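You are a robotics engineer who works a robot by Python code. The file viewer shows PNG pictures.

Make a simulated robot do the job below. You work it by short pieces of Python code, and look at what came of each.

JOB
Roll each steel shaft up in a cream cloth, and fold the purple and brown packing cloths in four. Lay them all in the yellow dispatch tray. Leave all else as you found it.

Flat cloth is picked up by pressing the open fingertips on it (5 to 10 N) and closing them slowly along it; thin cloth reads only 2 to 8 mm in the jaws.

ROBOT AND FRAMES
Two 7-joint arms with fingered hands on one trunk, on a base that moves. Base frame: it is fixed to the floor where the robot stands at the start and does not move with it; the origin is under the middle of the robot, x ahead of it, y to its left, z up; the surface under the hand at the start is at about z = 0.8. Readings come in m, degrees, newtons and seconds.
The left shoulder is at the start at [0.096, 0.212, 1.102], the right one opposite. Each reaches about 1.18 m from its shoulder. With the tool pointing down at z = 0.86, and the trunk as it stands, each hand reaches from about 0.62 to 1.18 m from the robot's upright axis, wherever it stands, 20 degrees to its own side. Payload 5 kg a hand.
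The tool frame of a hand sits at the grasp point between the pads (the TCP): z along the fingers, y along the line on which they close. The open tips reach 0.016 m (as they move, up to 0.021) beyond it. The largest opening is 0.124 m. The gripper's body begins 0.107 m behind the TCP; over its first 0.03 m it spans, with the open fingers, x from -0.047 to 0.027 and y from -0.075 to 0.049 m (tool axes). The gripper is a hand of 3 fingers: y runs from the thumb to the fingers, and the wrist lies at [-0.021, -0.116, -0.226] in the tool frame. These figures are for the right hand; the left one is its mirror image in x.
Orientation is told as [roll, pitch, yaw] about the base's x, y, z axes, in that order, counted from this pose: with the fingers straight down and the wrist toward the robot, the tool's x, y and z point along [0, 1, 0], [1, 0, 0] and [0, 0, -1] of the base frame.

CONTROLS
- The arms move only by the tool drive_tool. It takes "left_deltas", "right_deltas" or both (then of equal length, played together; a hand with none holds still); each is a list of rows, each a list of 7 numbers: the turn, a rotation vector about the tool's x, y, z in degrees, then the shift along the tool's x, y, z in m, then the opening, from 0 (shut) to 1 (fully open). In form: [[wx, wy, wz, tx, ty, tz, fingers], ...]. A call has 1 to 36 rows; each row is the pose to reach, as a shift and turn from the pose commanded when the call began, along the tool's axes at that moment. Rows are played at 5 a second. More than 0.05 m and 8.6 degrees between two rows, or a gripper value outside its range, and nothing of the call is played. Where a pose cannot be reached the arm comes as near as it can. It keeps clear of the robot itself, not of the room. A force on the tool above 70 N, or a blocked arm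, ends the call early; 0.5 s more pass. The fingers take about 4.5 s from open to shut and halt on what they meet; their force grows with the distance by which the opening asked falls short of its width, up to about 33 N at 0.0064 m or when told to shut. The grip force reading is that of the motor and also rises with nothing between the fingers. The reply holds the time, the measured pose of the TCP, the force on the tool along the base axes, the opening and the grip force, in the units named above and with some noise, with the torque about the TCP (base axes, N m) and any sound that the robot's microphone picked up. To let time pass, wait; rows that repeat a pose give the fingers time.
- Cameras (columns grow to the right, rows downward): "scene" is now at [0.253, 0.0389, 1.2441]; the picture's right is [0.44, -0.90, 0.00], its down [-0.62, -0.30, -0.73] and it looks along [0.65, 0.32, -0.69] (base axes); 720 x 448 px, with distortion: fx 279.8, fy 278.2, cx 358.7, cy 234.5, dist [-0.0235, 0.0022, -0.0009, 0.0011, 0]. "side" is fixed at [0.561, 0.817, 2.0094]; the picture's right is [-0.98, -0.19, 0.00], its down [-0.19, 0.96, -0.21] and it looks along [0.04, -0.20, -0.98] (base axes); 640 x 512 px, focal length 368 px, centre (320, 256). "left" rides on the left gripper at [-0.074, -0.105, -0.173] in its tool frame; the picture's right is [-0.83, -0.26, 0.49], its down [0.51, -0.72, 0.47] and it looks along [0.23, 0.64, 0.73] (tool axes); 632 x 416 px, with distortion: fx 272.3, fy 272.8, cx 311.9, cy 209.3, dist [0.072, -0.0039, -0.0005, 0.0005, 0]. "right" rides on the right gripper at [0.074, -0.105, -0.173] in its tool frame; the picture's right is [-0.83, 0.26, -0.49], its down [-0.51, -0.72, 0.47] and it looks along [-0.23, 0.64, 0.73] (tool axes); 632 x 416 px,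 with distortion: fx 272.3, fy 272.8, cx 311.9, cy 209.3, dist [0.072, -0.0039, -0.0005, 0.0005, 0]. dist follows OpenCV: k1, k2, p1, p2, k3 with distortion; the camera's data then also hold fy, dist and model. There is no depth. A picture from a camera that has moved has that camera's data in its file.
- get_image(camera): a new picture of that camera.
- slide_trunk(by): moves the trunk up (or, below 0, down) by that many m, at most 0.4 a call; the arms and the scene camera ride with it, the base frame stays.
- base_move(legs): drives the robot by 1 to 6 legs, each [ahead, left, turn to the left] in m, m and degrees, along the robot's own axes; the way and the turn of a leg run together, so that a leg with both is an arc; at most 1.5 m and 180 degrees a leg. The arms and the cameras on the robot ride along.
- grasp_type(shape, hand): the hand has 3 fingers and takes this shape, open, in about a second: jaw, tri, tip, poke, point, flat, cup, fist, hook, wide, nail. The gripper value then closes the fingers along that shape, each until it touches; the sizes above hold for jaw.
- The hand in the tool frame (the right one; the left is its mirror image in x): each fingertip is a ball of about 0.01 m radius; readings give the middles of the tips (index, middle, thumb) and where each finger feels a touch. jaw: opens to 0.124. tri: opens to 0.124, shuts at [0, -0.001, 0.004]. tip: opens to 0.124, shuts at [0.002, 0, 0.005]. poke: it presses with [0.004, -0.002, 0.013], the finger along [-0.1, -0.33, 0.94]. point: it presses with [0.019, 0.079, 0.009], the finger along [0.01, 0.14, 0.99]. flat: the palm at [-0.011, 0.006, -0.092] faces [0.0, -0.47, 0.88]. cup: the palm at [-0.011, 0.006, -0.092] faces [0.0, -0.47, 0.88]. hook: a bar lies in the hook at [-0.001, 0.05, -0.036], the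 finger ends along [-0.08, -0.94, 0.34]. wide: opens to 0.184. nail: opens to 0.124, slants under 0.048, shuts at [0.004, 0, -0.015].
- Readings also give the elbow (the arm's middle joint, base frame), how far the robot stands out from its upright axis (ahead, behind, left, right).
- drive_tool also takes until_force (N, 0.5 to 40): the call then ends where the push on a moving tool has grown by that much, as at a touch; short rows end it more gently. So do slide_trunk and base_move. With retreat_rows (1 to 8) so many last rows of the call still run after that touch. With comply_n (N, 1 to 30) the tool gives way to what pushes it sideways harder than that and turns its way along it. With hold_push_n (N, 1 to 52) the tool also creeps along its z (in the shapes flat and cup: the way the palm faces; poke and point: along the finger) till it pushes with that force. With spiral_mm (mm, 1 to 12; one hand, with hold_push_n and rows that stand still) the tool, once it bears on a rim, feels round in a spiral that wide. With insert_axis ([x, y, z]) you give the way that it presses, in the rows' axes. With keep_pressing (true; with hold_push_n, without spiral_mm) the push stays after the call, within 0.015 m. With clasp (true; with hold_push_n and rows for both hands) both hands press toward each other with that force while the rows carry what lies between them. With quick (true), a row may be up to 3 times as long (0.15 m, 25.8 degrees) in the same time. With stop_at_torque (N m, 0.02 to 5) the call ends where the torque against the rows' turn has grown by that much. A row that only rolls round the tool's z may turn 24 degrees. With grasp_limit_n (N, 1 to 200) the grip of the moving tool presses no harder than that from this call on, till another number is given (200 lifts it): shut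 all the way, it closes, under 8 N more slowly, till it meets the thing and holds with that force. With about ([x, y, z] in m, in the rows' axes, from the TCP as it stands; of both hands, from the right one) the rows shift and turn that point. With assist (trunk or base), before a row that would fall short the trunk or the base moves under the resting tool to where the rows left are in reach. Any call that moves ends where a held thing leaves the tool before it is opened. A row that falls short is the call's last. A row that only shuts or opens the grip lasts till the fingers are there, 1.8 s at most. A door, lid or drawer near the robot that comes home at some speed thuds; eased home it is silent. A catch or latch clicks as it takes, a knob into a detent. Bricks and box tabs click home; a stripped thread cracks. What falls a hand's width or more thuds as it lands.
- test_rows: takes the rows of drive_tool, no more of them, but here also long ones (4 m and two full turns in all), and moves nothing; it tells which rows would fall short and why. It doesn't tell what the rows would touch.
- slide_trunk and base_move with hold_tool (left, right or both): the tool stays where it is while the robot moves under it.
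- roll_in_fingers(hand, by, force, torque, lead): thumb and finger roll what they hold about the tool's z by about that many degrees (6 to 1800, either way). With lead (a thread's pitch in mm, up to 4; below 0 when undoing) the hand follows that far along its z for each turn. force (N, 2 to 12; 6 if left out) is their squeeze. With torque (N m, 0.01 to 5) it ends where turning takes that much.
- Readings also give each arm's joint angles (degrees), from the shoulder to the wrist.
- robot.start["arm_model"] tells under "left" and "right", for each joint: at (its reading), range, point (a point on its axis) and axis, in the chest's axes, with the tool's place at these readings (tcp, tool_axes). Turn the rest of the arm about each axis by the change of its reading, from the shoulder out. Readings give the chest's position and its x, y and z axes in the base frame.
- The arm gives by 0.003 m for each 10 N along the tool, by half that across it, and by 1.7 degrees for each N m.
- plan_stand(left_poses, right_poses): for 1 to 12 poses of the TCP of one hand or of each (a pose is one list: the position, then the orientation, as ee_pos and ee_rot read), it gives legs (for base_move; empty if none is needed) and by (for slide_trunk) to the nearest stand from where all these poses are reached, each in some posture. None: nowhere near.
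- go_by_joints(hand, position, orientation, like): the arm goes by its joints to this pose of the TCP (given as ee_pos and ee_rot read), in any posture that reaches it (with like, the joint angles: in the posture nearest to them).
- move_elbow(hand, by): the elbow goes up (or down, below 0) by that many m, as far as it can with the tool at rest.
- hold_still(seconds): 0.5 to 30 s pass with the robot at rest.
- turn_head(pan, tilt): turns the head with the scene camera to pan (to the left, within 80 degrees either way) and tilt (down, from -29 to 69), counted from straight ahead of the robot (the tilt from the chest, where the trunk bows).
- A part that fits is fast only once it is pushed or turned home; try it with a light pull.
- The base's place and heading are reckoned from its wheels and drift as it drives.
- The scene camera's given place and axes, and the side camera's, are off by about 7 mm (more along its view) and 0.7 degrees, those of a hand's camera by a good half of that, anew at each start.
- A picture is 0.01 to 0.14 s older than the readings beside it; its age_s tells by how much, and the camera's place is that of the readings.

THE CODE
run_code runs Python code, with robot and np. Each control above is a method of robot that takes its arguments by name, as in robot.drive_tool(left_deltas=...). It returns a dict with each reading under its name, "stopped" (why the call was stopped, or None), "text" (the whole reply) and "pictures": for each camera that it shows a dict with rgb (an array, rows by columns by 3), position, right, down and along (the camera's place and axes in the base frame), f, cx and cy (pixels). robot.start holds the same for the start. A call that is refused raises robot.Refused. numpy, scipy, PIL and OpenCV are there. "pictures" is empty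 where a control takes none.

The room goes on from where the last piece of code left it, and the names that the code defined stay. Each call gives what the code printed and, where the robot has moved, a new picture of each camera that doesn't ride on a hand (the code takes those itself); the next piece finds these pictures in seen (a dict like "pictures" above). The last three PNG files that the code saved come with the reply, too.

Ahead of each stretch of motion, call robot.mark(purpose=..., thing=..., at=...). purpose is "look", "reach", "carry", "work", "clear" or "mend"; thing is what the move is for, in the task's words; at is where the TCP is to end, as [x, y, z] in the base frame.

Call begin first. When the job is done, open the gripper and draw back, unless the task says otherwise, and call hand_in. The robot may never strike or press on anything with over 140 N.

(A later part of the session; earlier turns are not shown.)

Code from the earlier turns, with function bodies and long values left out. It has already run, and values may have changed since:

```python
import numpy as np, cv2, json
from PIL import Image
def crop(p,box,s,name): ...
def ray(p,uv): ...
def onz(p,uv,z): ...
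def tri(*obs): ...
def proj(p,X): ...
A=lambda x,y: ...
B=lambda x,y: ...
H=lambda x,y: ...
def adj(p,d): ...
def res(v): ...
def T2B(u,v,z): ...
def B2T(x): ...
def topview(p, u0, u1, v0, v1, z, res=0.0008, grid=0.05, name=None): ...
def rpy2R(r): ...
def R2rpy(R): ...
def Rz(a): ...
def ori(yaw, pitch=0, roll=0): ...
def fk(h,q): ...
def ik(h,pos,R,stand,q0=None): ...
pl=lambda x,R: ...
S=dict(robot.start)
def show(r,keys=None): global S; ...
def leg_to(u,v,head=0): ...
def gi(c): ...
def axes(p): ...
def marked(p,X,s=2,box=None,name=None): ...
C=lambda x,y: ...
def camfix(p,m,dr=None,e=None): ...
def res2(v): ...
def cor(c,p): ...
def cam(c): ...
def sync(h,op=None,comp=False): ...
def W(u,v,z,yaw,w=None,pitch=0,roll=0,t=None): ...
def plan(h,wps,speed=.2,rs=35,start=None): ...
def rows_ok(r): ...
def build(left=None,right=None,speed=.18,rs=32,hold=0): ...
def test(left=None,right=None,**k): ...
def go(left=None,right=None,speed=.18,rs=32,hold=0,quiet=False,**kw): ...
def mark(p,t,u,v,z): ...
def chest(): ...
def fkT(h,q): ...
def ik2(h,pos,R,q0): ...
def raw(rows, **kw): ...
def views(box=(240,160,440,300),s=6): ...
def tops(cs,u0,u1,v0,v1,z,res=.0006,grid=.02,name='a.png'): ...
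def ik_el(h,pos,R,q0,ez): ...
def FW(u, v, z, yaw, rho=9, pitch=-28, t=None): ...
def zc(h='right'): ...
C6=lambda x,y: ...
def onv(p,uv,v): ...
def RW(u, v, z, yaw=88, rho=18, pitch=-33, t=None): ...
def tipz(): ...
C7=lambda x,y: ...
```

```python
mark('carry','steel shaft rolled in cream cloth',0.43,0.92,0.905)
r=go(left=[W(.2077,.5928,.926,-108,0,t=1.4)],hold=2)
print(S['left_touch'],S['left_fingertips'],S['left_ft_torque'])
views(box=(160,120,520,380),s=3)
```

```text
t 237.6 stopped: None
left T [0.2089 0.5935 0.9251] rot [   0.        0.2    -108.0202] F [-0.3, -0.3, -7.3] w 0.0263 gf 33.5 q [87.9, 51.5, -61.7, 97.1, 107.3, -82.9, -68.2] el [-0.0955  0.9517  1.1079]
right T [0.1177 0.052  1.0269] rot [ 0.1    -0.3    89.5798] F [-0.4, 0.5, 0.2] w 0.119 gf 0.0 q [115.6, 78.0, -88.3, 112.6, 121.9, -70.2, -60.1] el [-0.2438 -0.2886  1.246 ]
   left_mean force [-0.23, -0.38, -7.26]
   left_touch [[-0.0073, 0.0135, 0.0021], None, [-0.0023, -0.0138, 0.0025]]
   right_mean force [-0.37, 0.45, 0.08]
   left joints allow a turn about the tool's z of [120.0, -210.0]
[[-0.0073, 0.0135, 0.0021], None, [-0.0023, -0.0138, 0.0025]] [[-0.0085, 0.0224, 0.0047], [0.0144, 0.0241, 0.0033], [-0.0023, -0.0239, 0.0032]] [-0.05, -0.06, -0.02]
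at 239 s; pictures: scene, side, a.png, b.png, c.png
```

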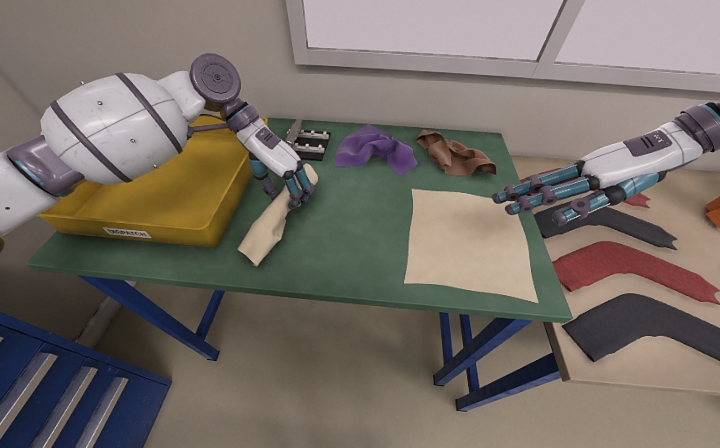

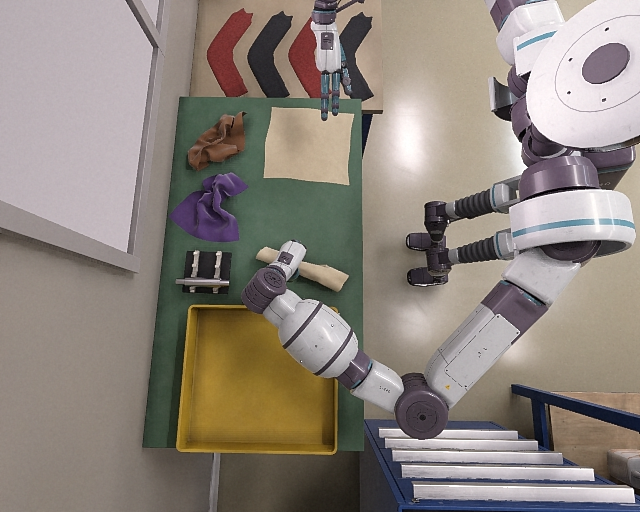

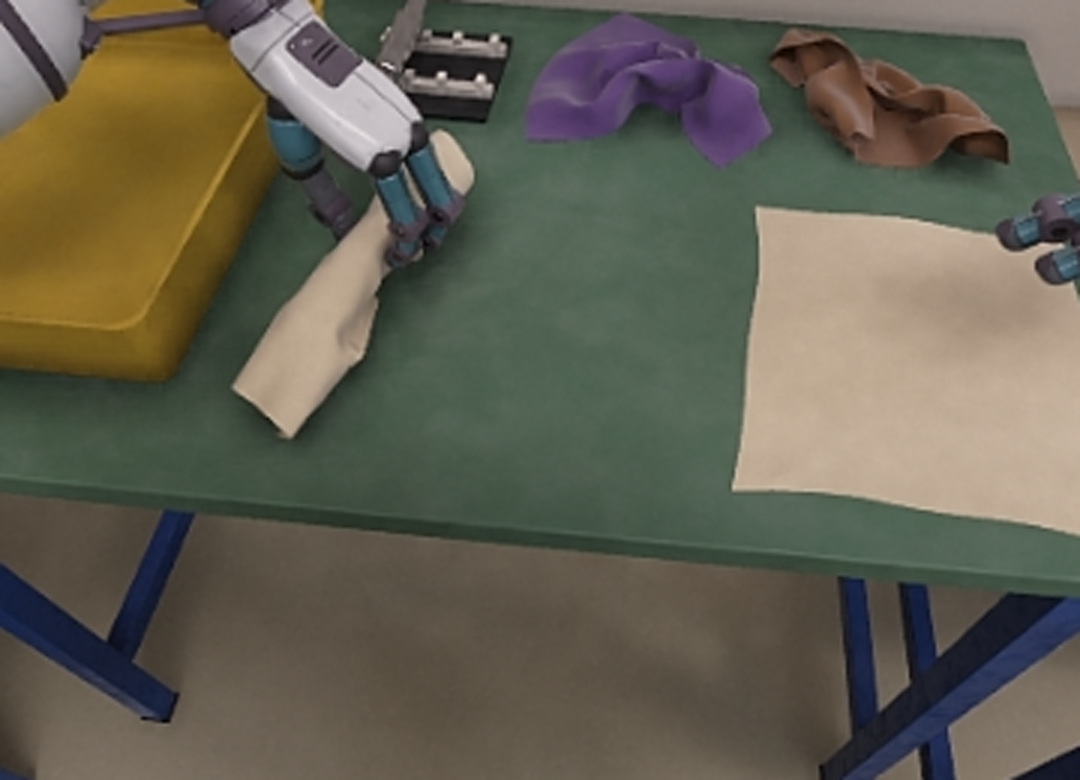

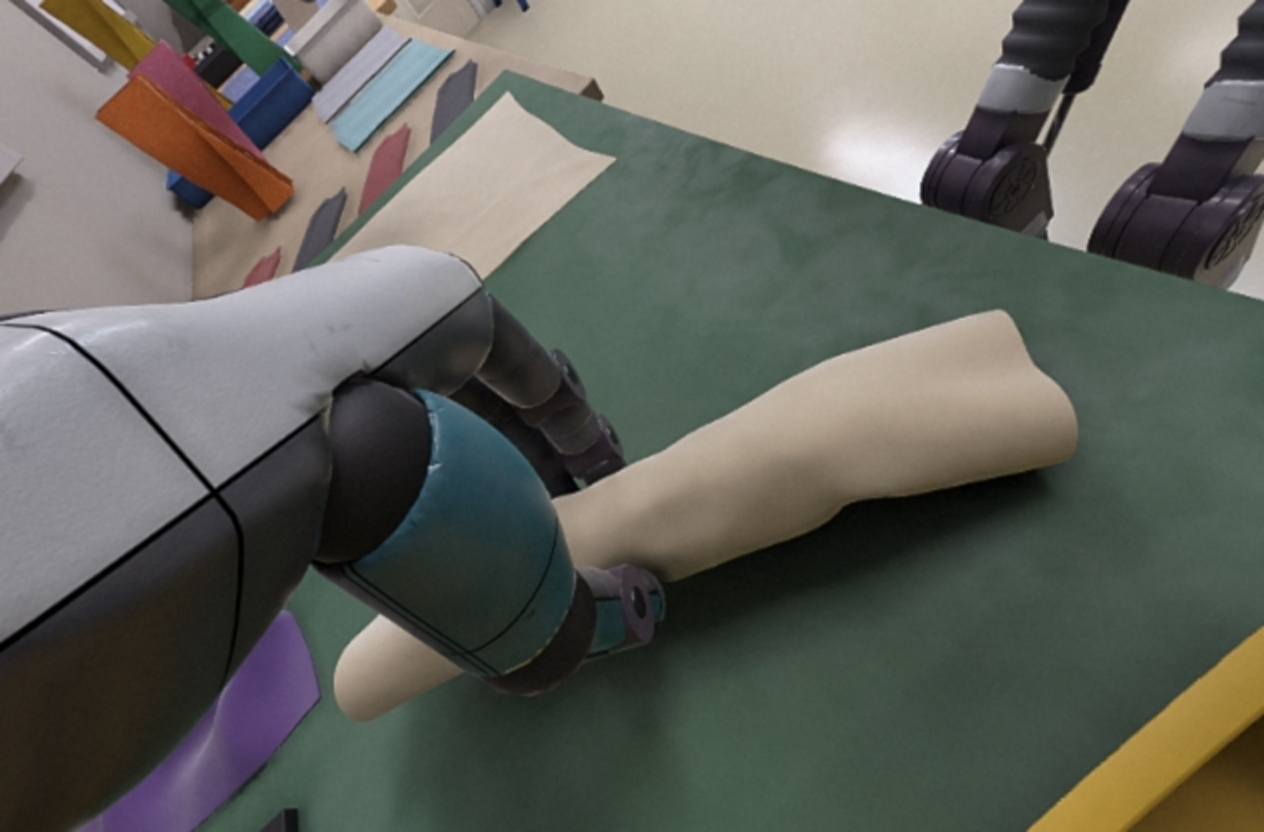

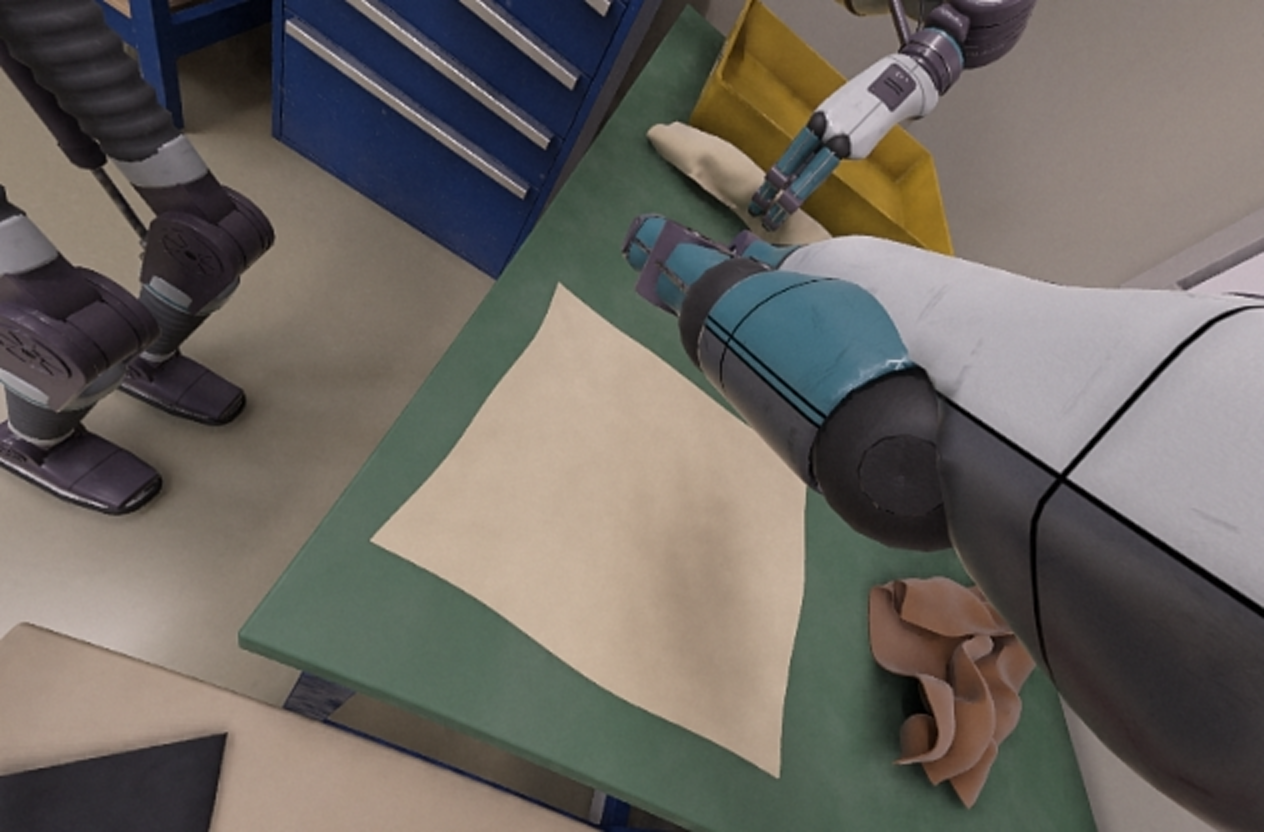

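```python
wl=[W(.218,.605,1.01,-102,0,t=1.4),W(.30,.76,1.055,-55,0,t=2.0),W(.385,.925,1.045,-4,0,t=2.0),W(.39,.932,.965,0,0,t=1.4)]
test(left=wl+[W(.43,.94,.90,0,0,t=1)])
```

```text
39 rows: every row is in reach
left fingertips at the last pose, as now bent (base frame): [[0.854, 1.002, 0.897], [0.852, 1.025, 0.897], [0.807, 1.0, 0.898]]
at 239 s; pictures: scene, side
```

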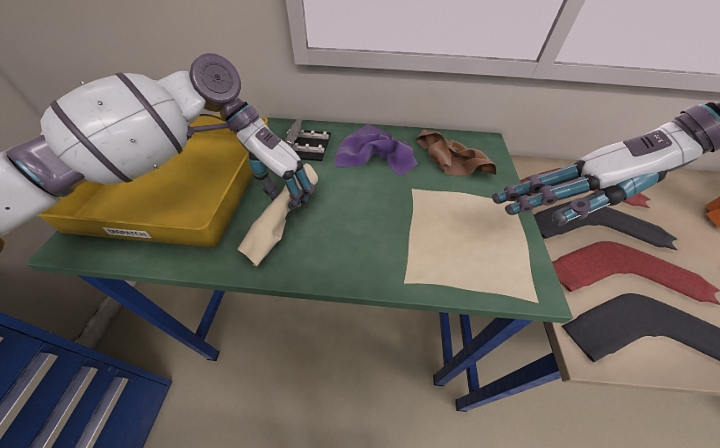

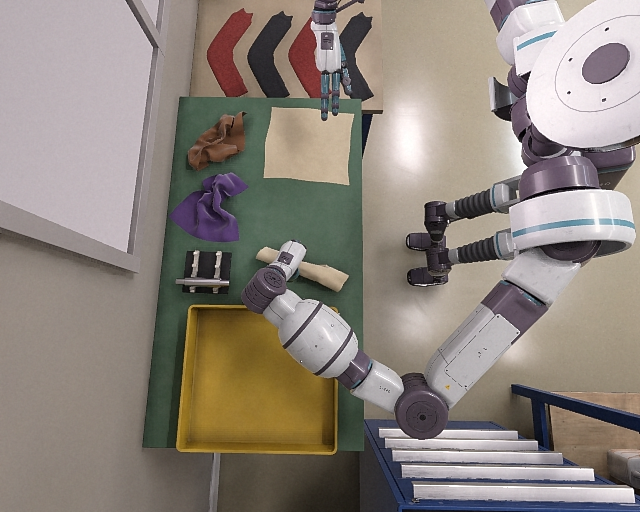

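```python
r=go(left=wl)
print(S['left_touch'],S['left_fingertips'],S['left_ft_torque'])
views(box=(40,80,400,340),s=3)
```

```text
t 246.0 stopped: None
left T [0.3908 0.9329 0.9656] rot [ 0.2     0.2    -0.1202] F [-0.4, -0.4, -7.0] w 0.0252 gf 33.2 q [93.4, 64.3, -63.2, 79.7, 70.4, -58.0, 14.4] el [-0.1628  1.0134  1.1689]
right T [0.1181 0.0526 1.027 ] rot [ 0.1    -0.2    89.5798] F [-0.2, 0.4, 0.0] w 0.119 gf 0.1 q [115.6, 78.0, -88.3, 112.6, 121.8, -70.2, -60.1] el [-0.2438 -0.2886  1.246 ]
   left_touch [[-0.0065, 0.0143, 0.0015], None, [-0.002, -0.0142, 0.0019]]
   left joints allow a turn about the tool's z of [90.0, -160.0]
[[-0.0065, 0.0143, 0.0015], None, [-0.002, -0.0142, 0.0019]] [[-0.0078, 0.0229, 0.005], [0.0147, 0.0228, 0.004], [-0.0019, -0.0222, 0.0032]] [0.04, -0.11, -0.03]
at 247 s; pictures: scene, side, a.png, b.png, c.png
```

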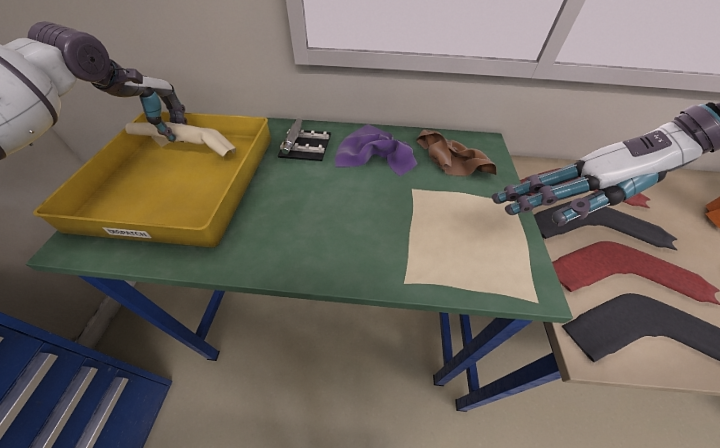

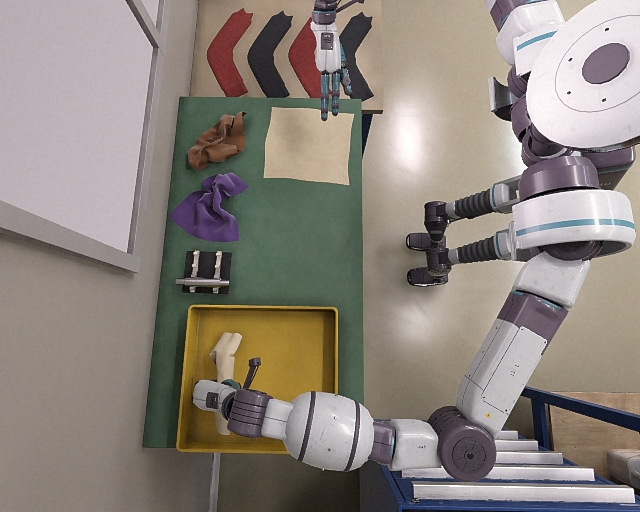

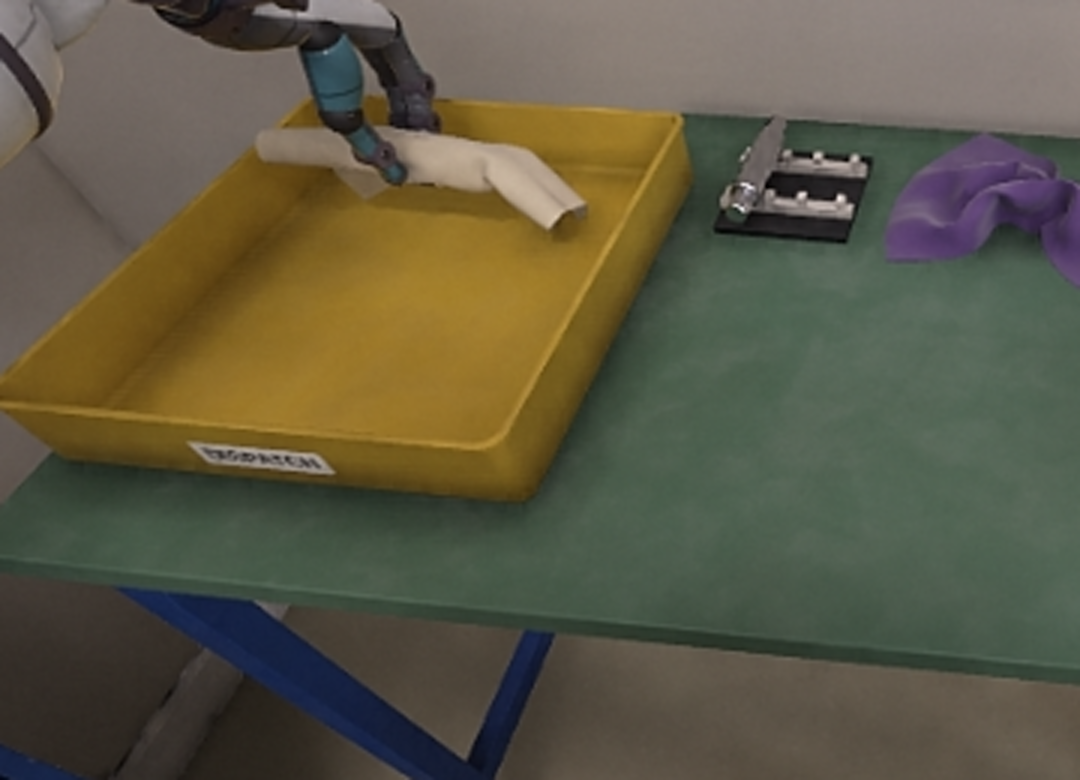

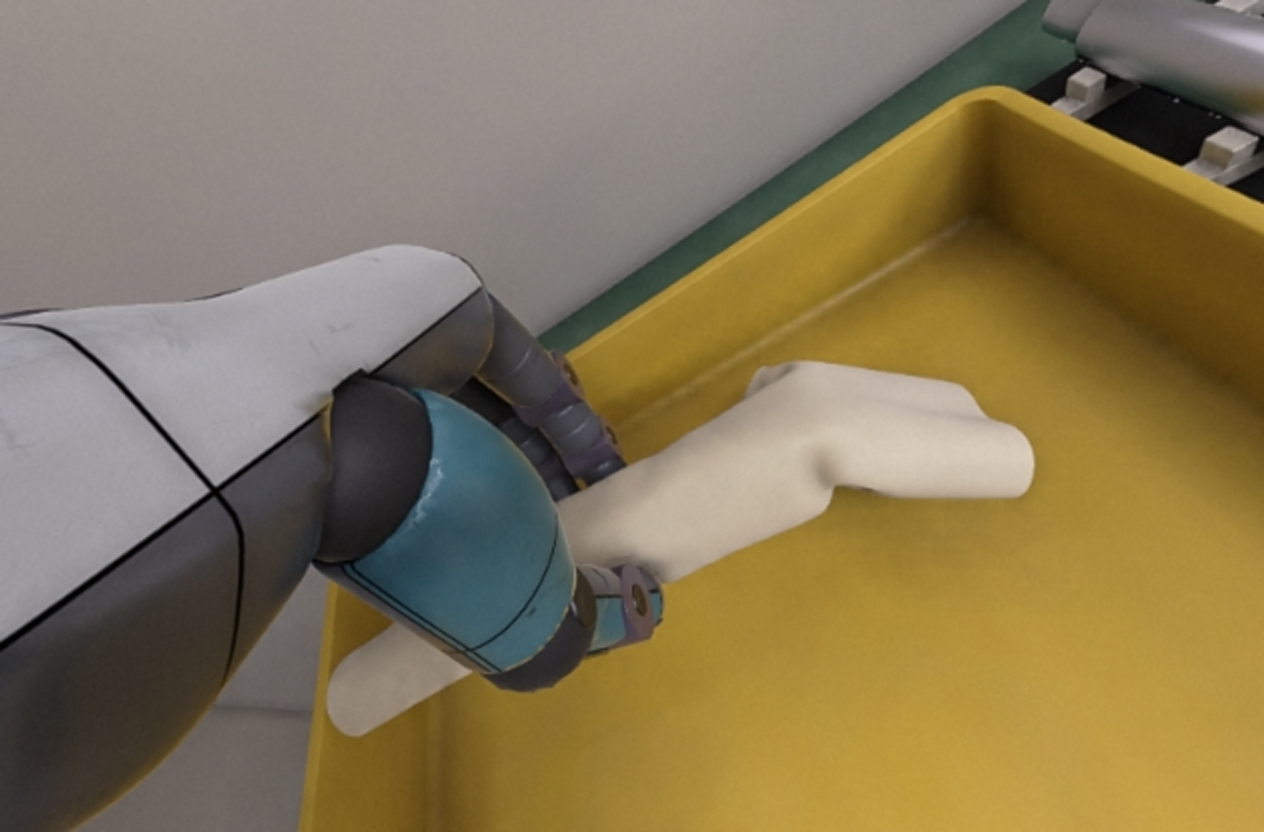

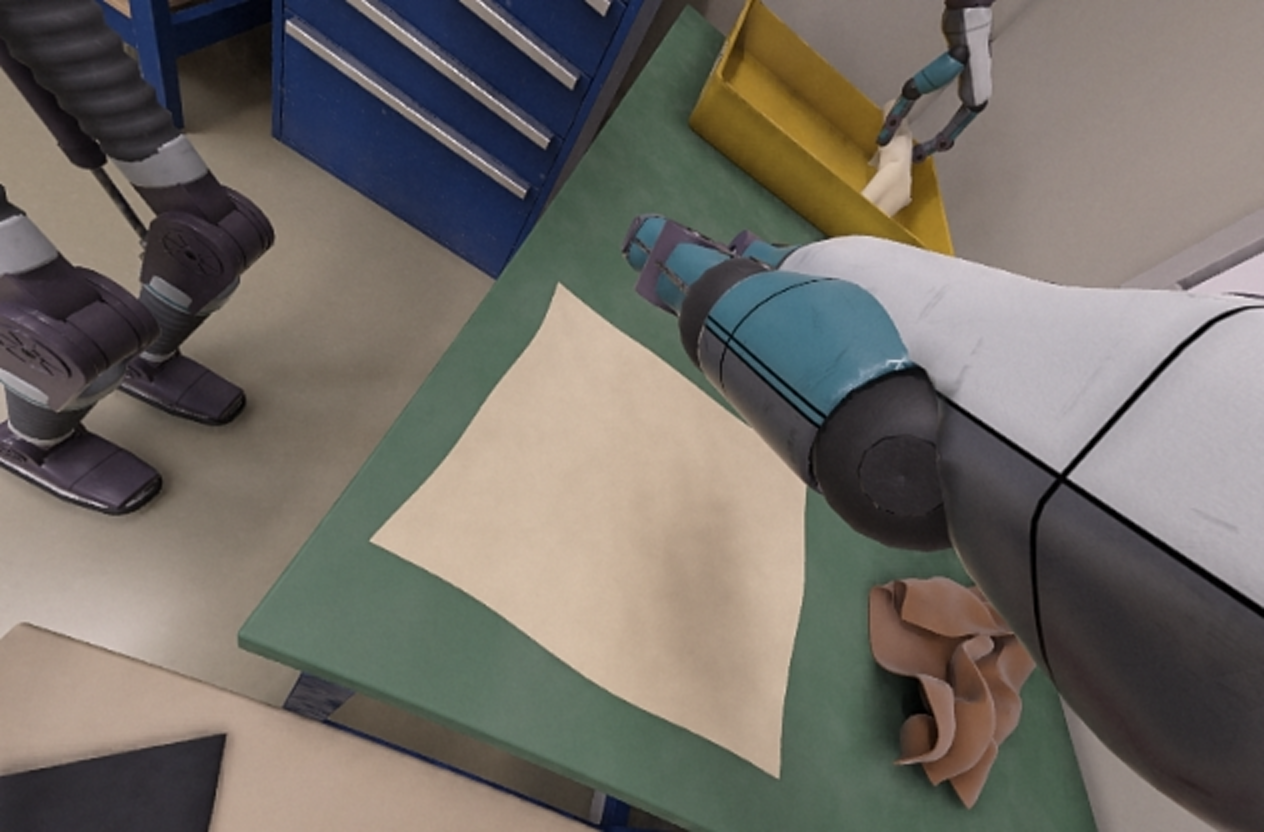

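```python
r=go(left=[W(.400,.936,.930,0,0,t=.8),W(.430,.942,.910,0,0,t=1.0)],quiet=True)
r=go(left=[W(.434,.942,.894,0,0,t=1.2)],until_force=4)
print(S['left_touch'],S['left_fingertips'],S['left_ft_torque'])
views(box=(40,80,400,340),s=3)
```

```text
t 252.1 stopped: stopped in row 6 (left hand): the force on the tool changed by as much as was asked; the commanded pose now lies on the row's line, as far along as the tool got
left T [0.4332 0.9431 0.9001] rot [ 0.1     0.2    -0.1202] F [-0.3, -0.1, -5.0] w 0.025 gf 33.2 q [91.6, 57.8, -64.4, 68.1, 71.1, -52.5, 8.7] el [-0.1241  0.9843  1.1419]
right T [0.1177 0.0522 1.0267] rot [ 0.2    -0.3    89.5798] F [0.1, 0.9, -0.1] w 0.119 gf 0.1 q [115.6, 78.0, -88.3, 112.6, 121.8, -70.2, -60.1] el [-0.2438 -0.2886  1.246 ]
   left_touch [[-0.0102, 0.0188, 0.009], None, [-0.0024, -0.0139, 0.0021]]
   left joints allow a turn about the tool's z of [60.0, -130.0]
   stopped in row 6 (left hand) the force on the tool changed by as much as was asked; the commanded pose now lies on the row's line, as far along as the tool got
[[-0.0102, 0.0188, 0.009], None, [-0.0024, -0.0139, 0.0021]] [[-0.0078, 0.0229, 0.005], [0.0155, 0.0226, 0.0047], [-0.0019, -0.0222, 0.0032]] [-0.03, -0.1, -0.03]
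at 252 s; pictures: scene, side, a.png, b.png, c.png
```

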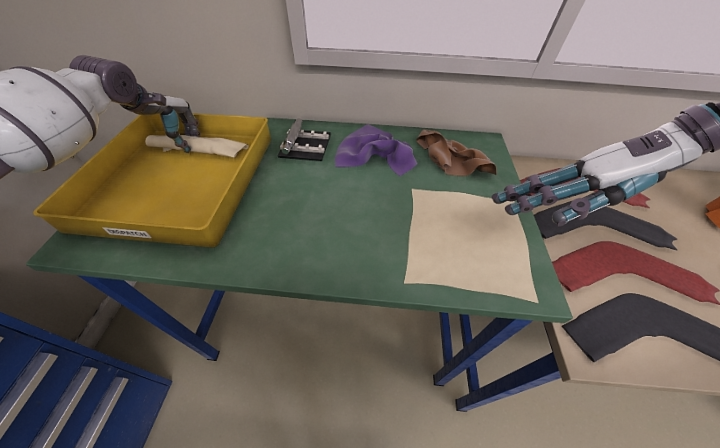

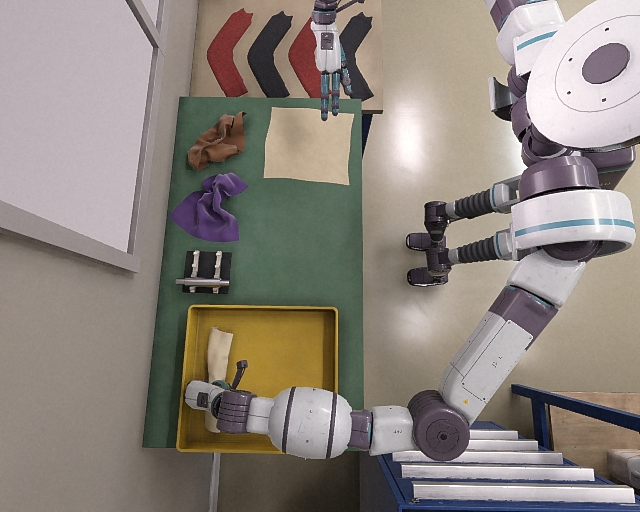

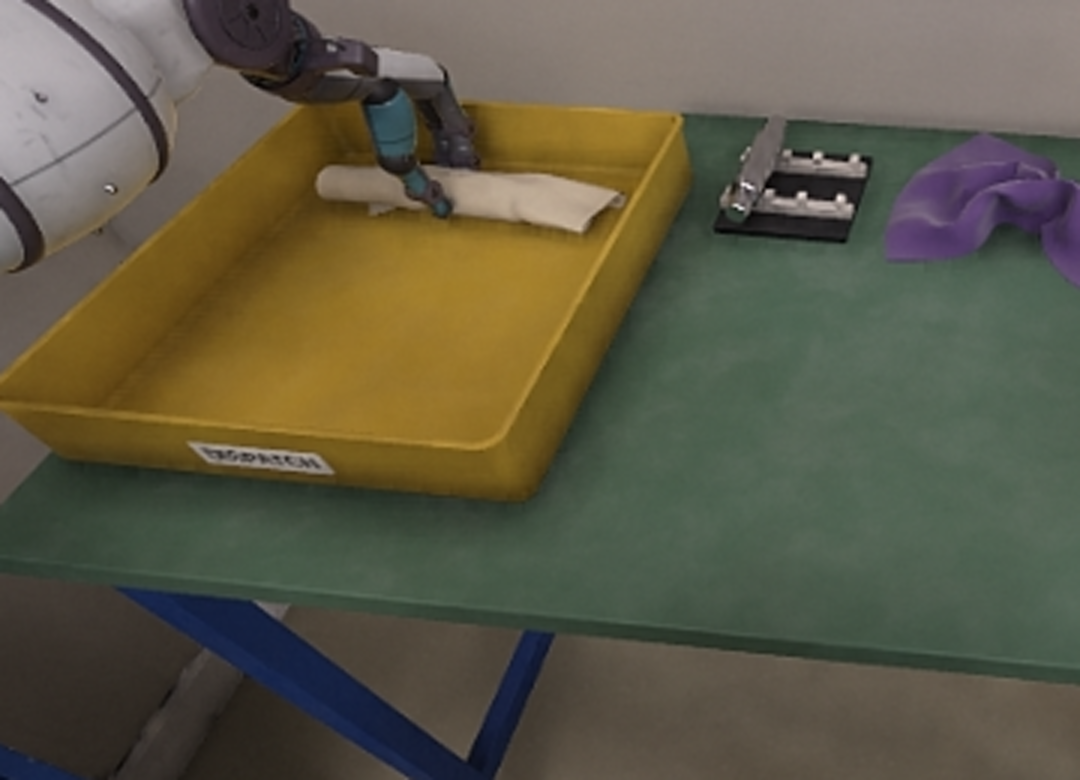

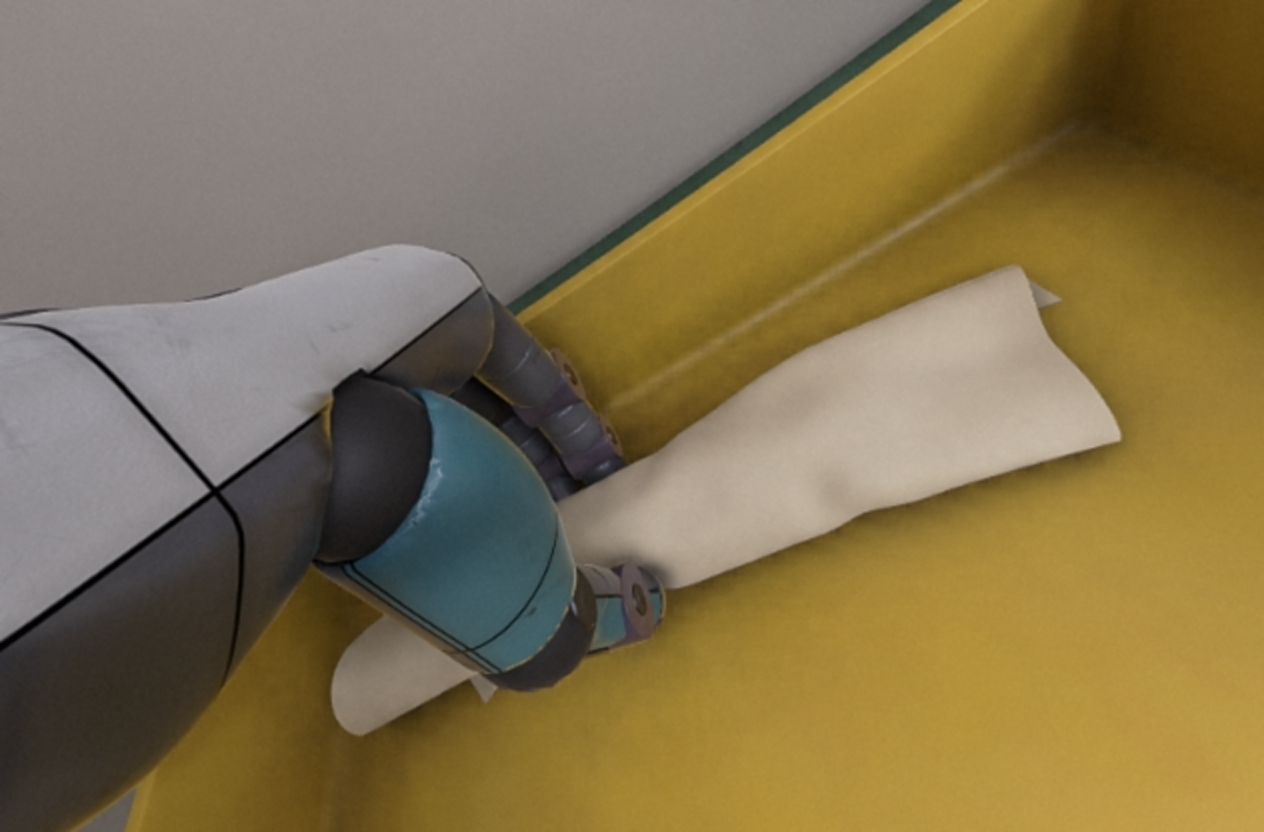

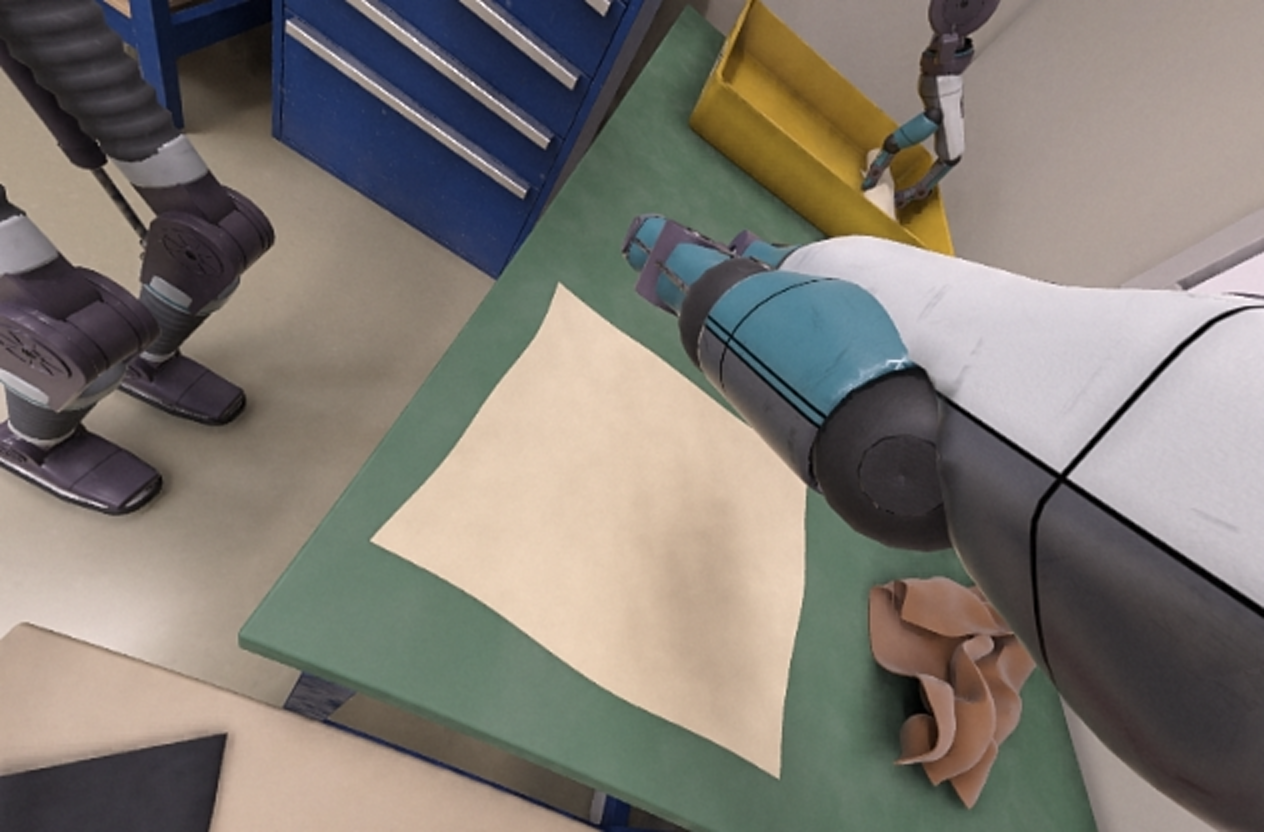

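```python
pl=cam('left');pr=cam('right');ps=cam('scene');pd=cam('side')
P=np.array(S['left_ee_pos']);R=rpy2R(S['left_ee_rot'])
X=[P+R@np.array([0,y,z]) for y in np.arange(-.08,.081,.02) for z in np.arange(-.12,.021,.02)]
marked(pr,X,8,(410,0,510,120),'a.png')
im1=topview(pd,.36,.62,.56,.80,.954,.0005,.02);im2=topview(ps,.36,.62,.56,.80,.954,.0005,.02)
Image.fromarray(np.hstack([im1,im2])).save('b.png')
im1=topview(pd,.36,.62,.56,.80,.912,.0005,.02);im2=topview(ps,.36,.62,.56,.80,.912,.0005,.02)
Image.fromarray(np.hstack([im1,im2])).save('c.png')
```

```text
at 252 s; pictures: a.png, b.png, c.png
```

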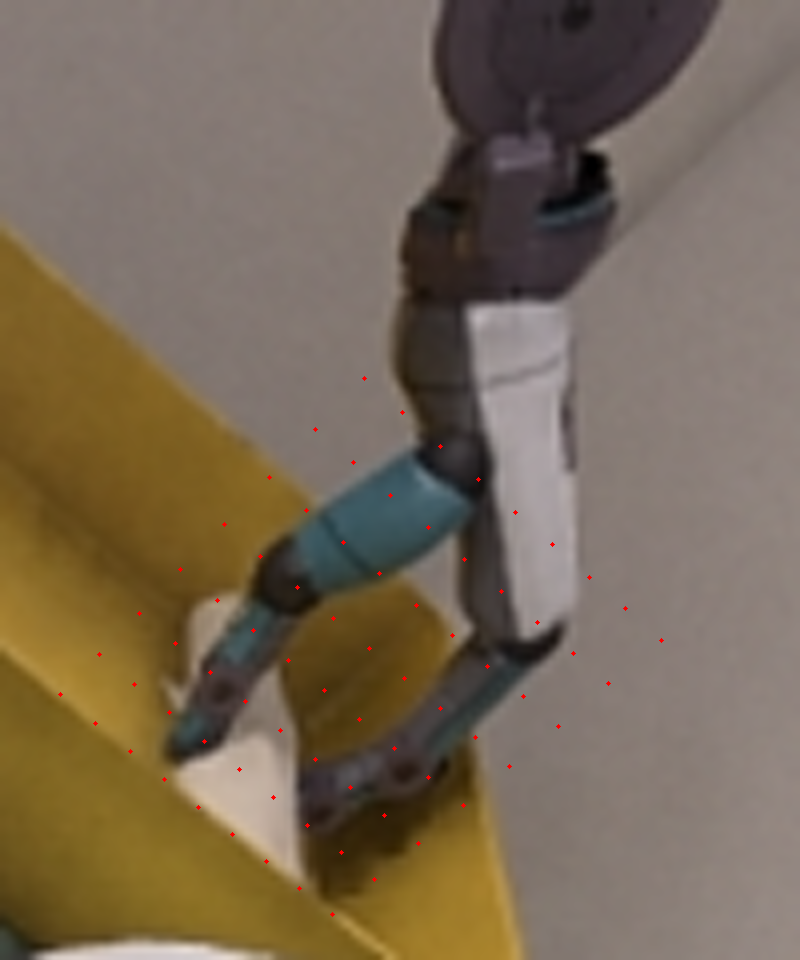

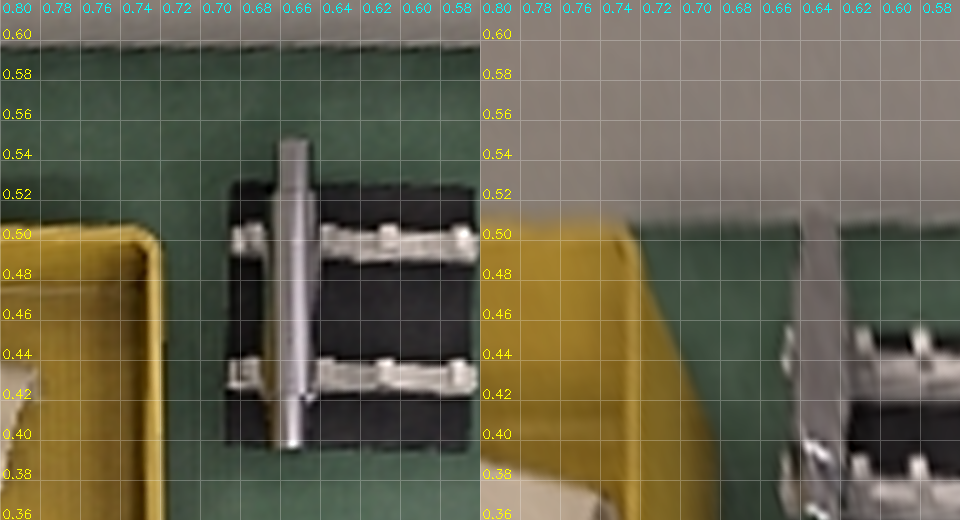

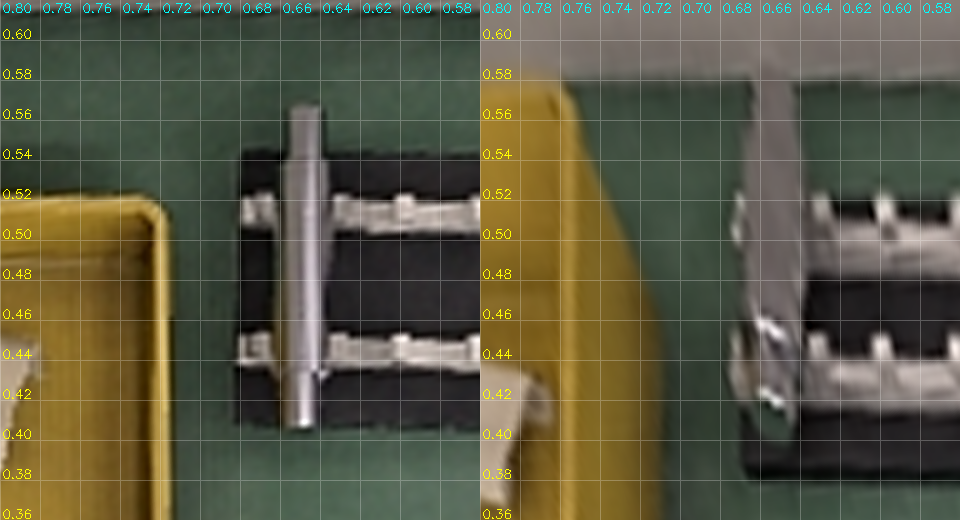

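```python
mark('clear','steel shaft rolled in cream cloth',0.433,0.943,0.98)
r=go(left=[W(.4332,.9431,.901,0,.036,t=.6),W(.4332,.9431,.902,0,.052,t=.7),W(.433,.943,.98,0,.052,t=.9)],quiet=True)
mark('reach','second steel shaft',0.482,0.646,0.916)
wl=[W(.44,.86,1.04,-25,.046,t=.9),W(.475,.68,1.03,-80,.043,pitch=4,t=1.6),W(.482,.646,.975,-91,.043,pitch=5,t=.8)]
r=go(left=wl)
pl=cam('left')
X=[T2B(u,.646,.912) for u in np.arange(.407,.568,.02)]
marked(pl,X,2,None,'b.png');marked(cam('scene'),None,3,(40,80,400,340),'a.png');marked(cam('side'),None,4,(160,230,380,470),'c.png')
```

```text
t 260.3 stopped: None
left T [0.4811 0.6456 0.9722] rot [ -0.2      5.3    -90.8202] F [0.0, -0.2, -1.0] w 0.0452 gf 0.1 q [106.3, 23.1, -61.4, 33.4, 95.8, -91.6, -82.5] el [0.0624 0.7558 1.1829]
right T [0.1171 0.052  1.0274] rot [ 0.1    -0.3    89.5798] F [0.0, 0.3, 0.1] w 0.119 gf 0.1 q [115.6, 78.0, -88.3, 112.6, 121.8, -70.2, -60.1] el [-0.2438 -0.2886  1.246 ]
   left joints allow a turn about the tool's z of [10.0, -210.0]
at 260 s; pictures: scene, side, b.png, a.png, c.png
```

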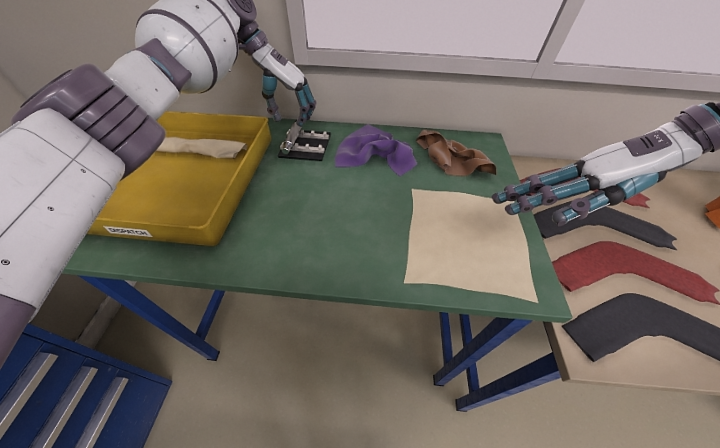

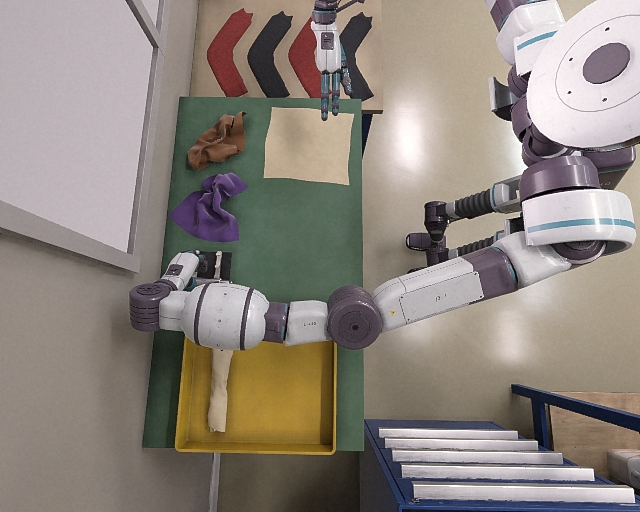

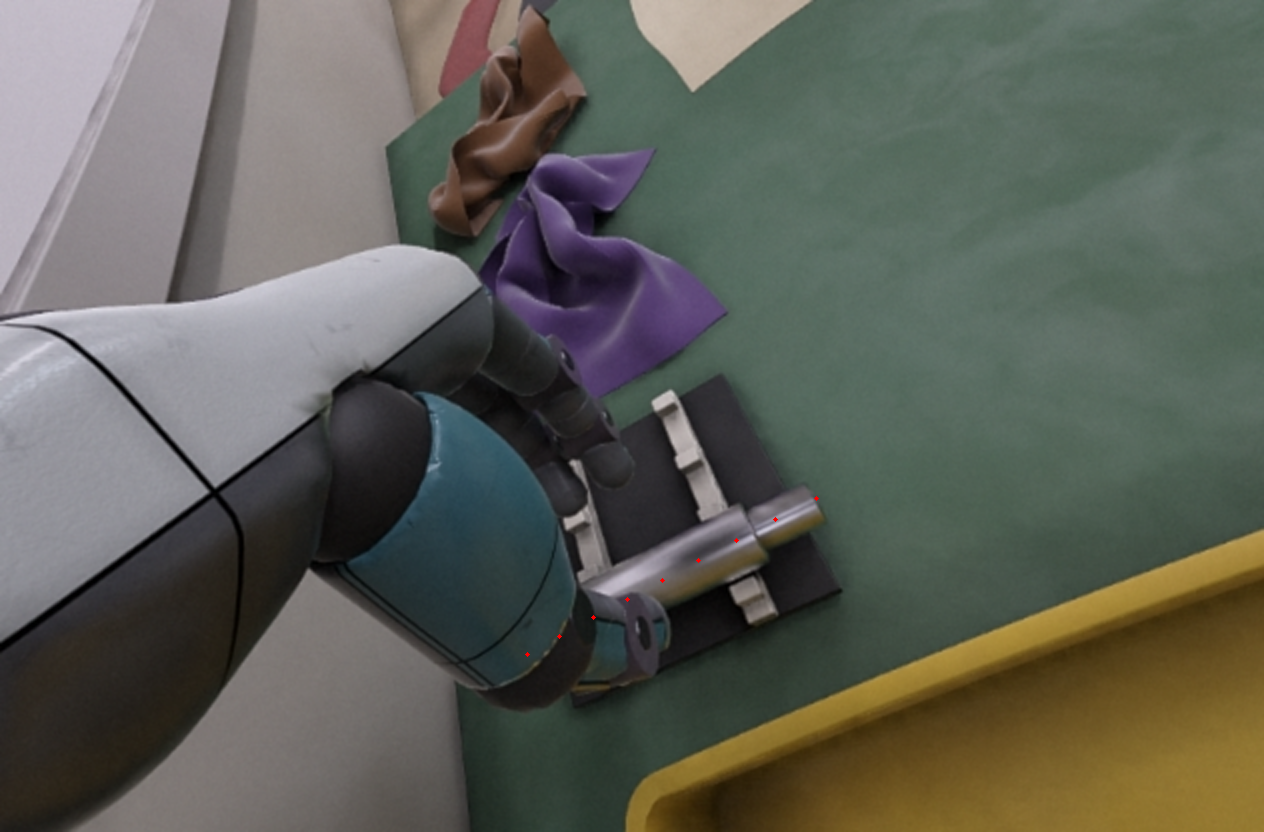

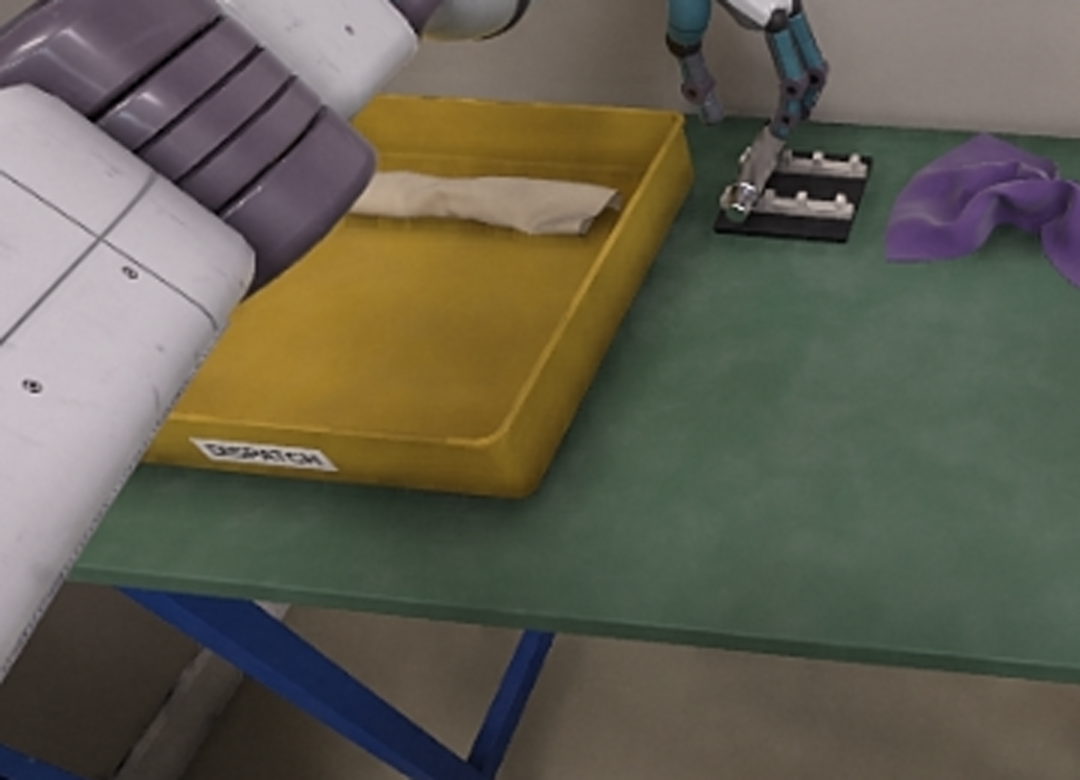

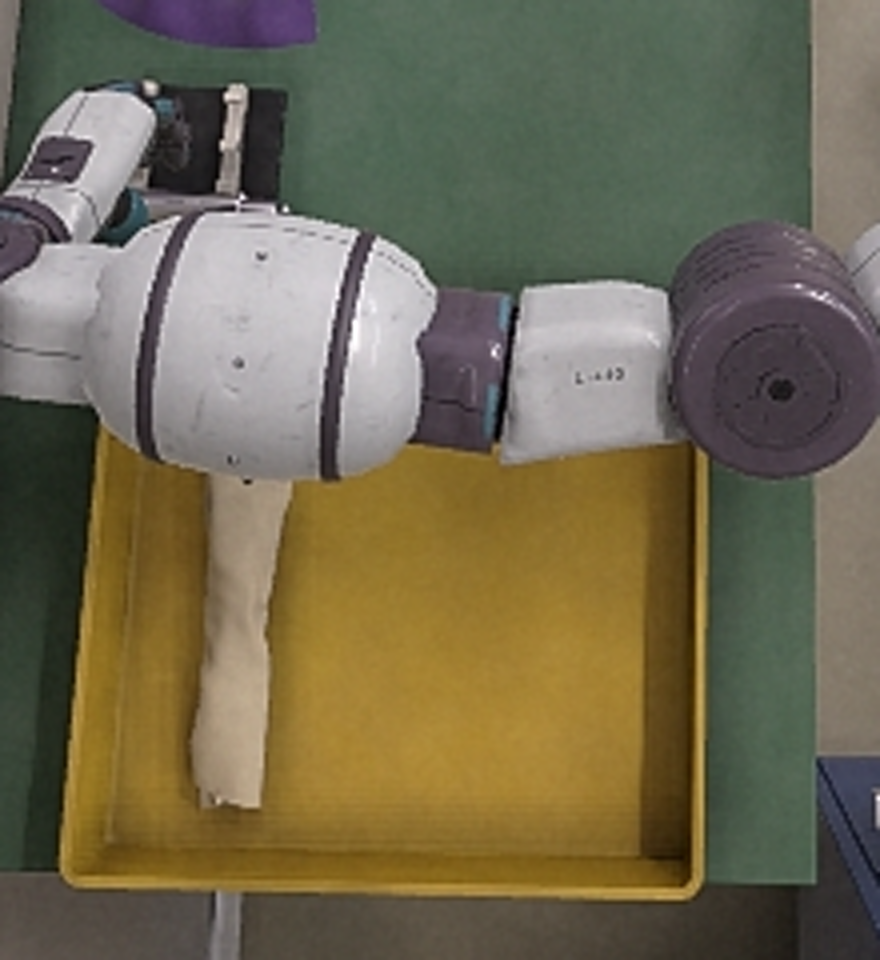

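```python
r=go(left=[W(.481,.6465,.9165,-91,.043,pitch=5,t=1.2)],quiet=True)
print(S['left_ft_force'],S['left_touch'])
r=go(left=[W(.481,.6465,.9165,-91,0,pitch=5,t=1.2)],hold=2)
tops(['side','scene','right'],-.02,.36,0,.38,.881,.0008,.02,'a.png')
marked(cam('left'),None,2,None,'b.png')
```

```text
[-0.1, -0.2, -0.9] [[-0.0102, 0.0188, 0.009], None, [-0.0024, -0.0139, 0.0021]]
t 265.4 stopped: None
left T [0.4809 0.6462 0.913 ] rot [ -0.2      5.3    -90.9202] F [-0.7, 0.6, -0.8] w 0.0245 gf 32.7 q [103.4, 22.2, -63.0, 30.8, 96.7, -88.2, -86.0] el [0.061  0.7478 1.16  ]
right T [0.1173 0.052  1.0271] rot [ 0.1    -0.3    89.5798] F [-0.2, 0.5, 0.3] w 0.119 gf 0.0 q [115.6, 78.0, -88.3, 112.6, 121.8, -70.2, -60.1] el [-0.2438 -0.2886  1.246 ]
   left_mean force [-0.38, 0.32, -0.85]
   left_touch [[-0.0082, 0.015, 0.0022], [0.0151, 0.0158, 0.0029], [-0.001, -0.0127, 0.0014]]
   right_mean force [-0.22, 0.55, 0.11]
   left joints allow a turn about the tool's z of [10.0, -210.0]
at 265 s; pictures: scene, side, a.png, b.png
```

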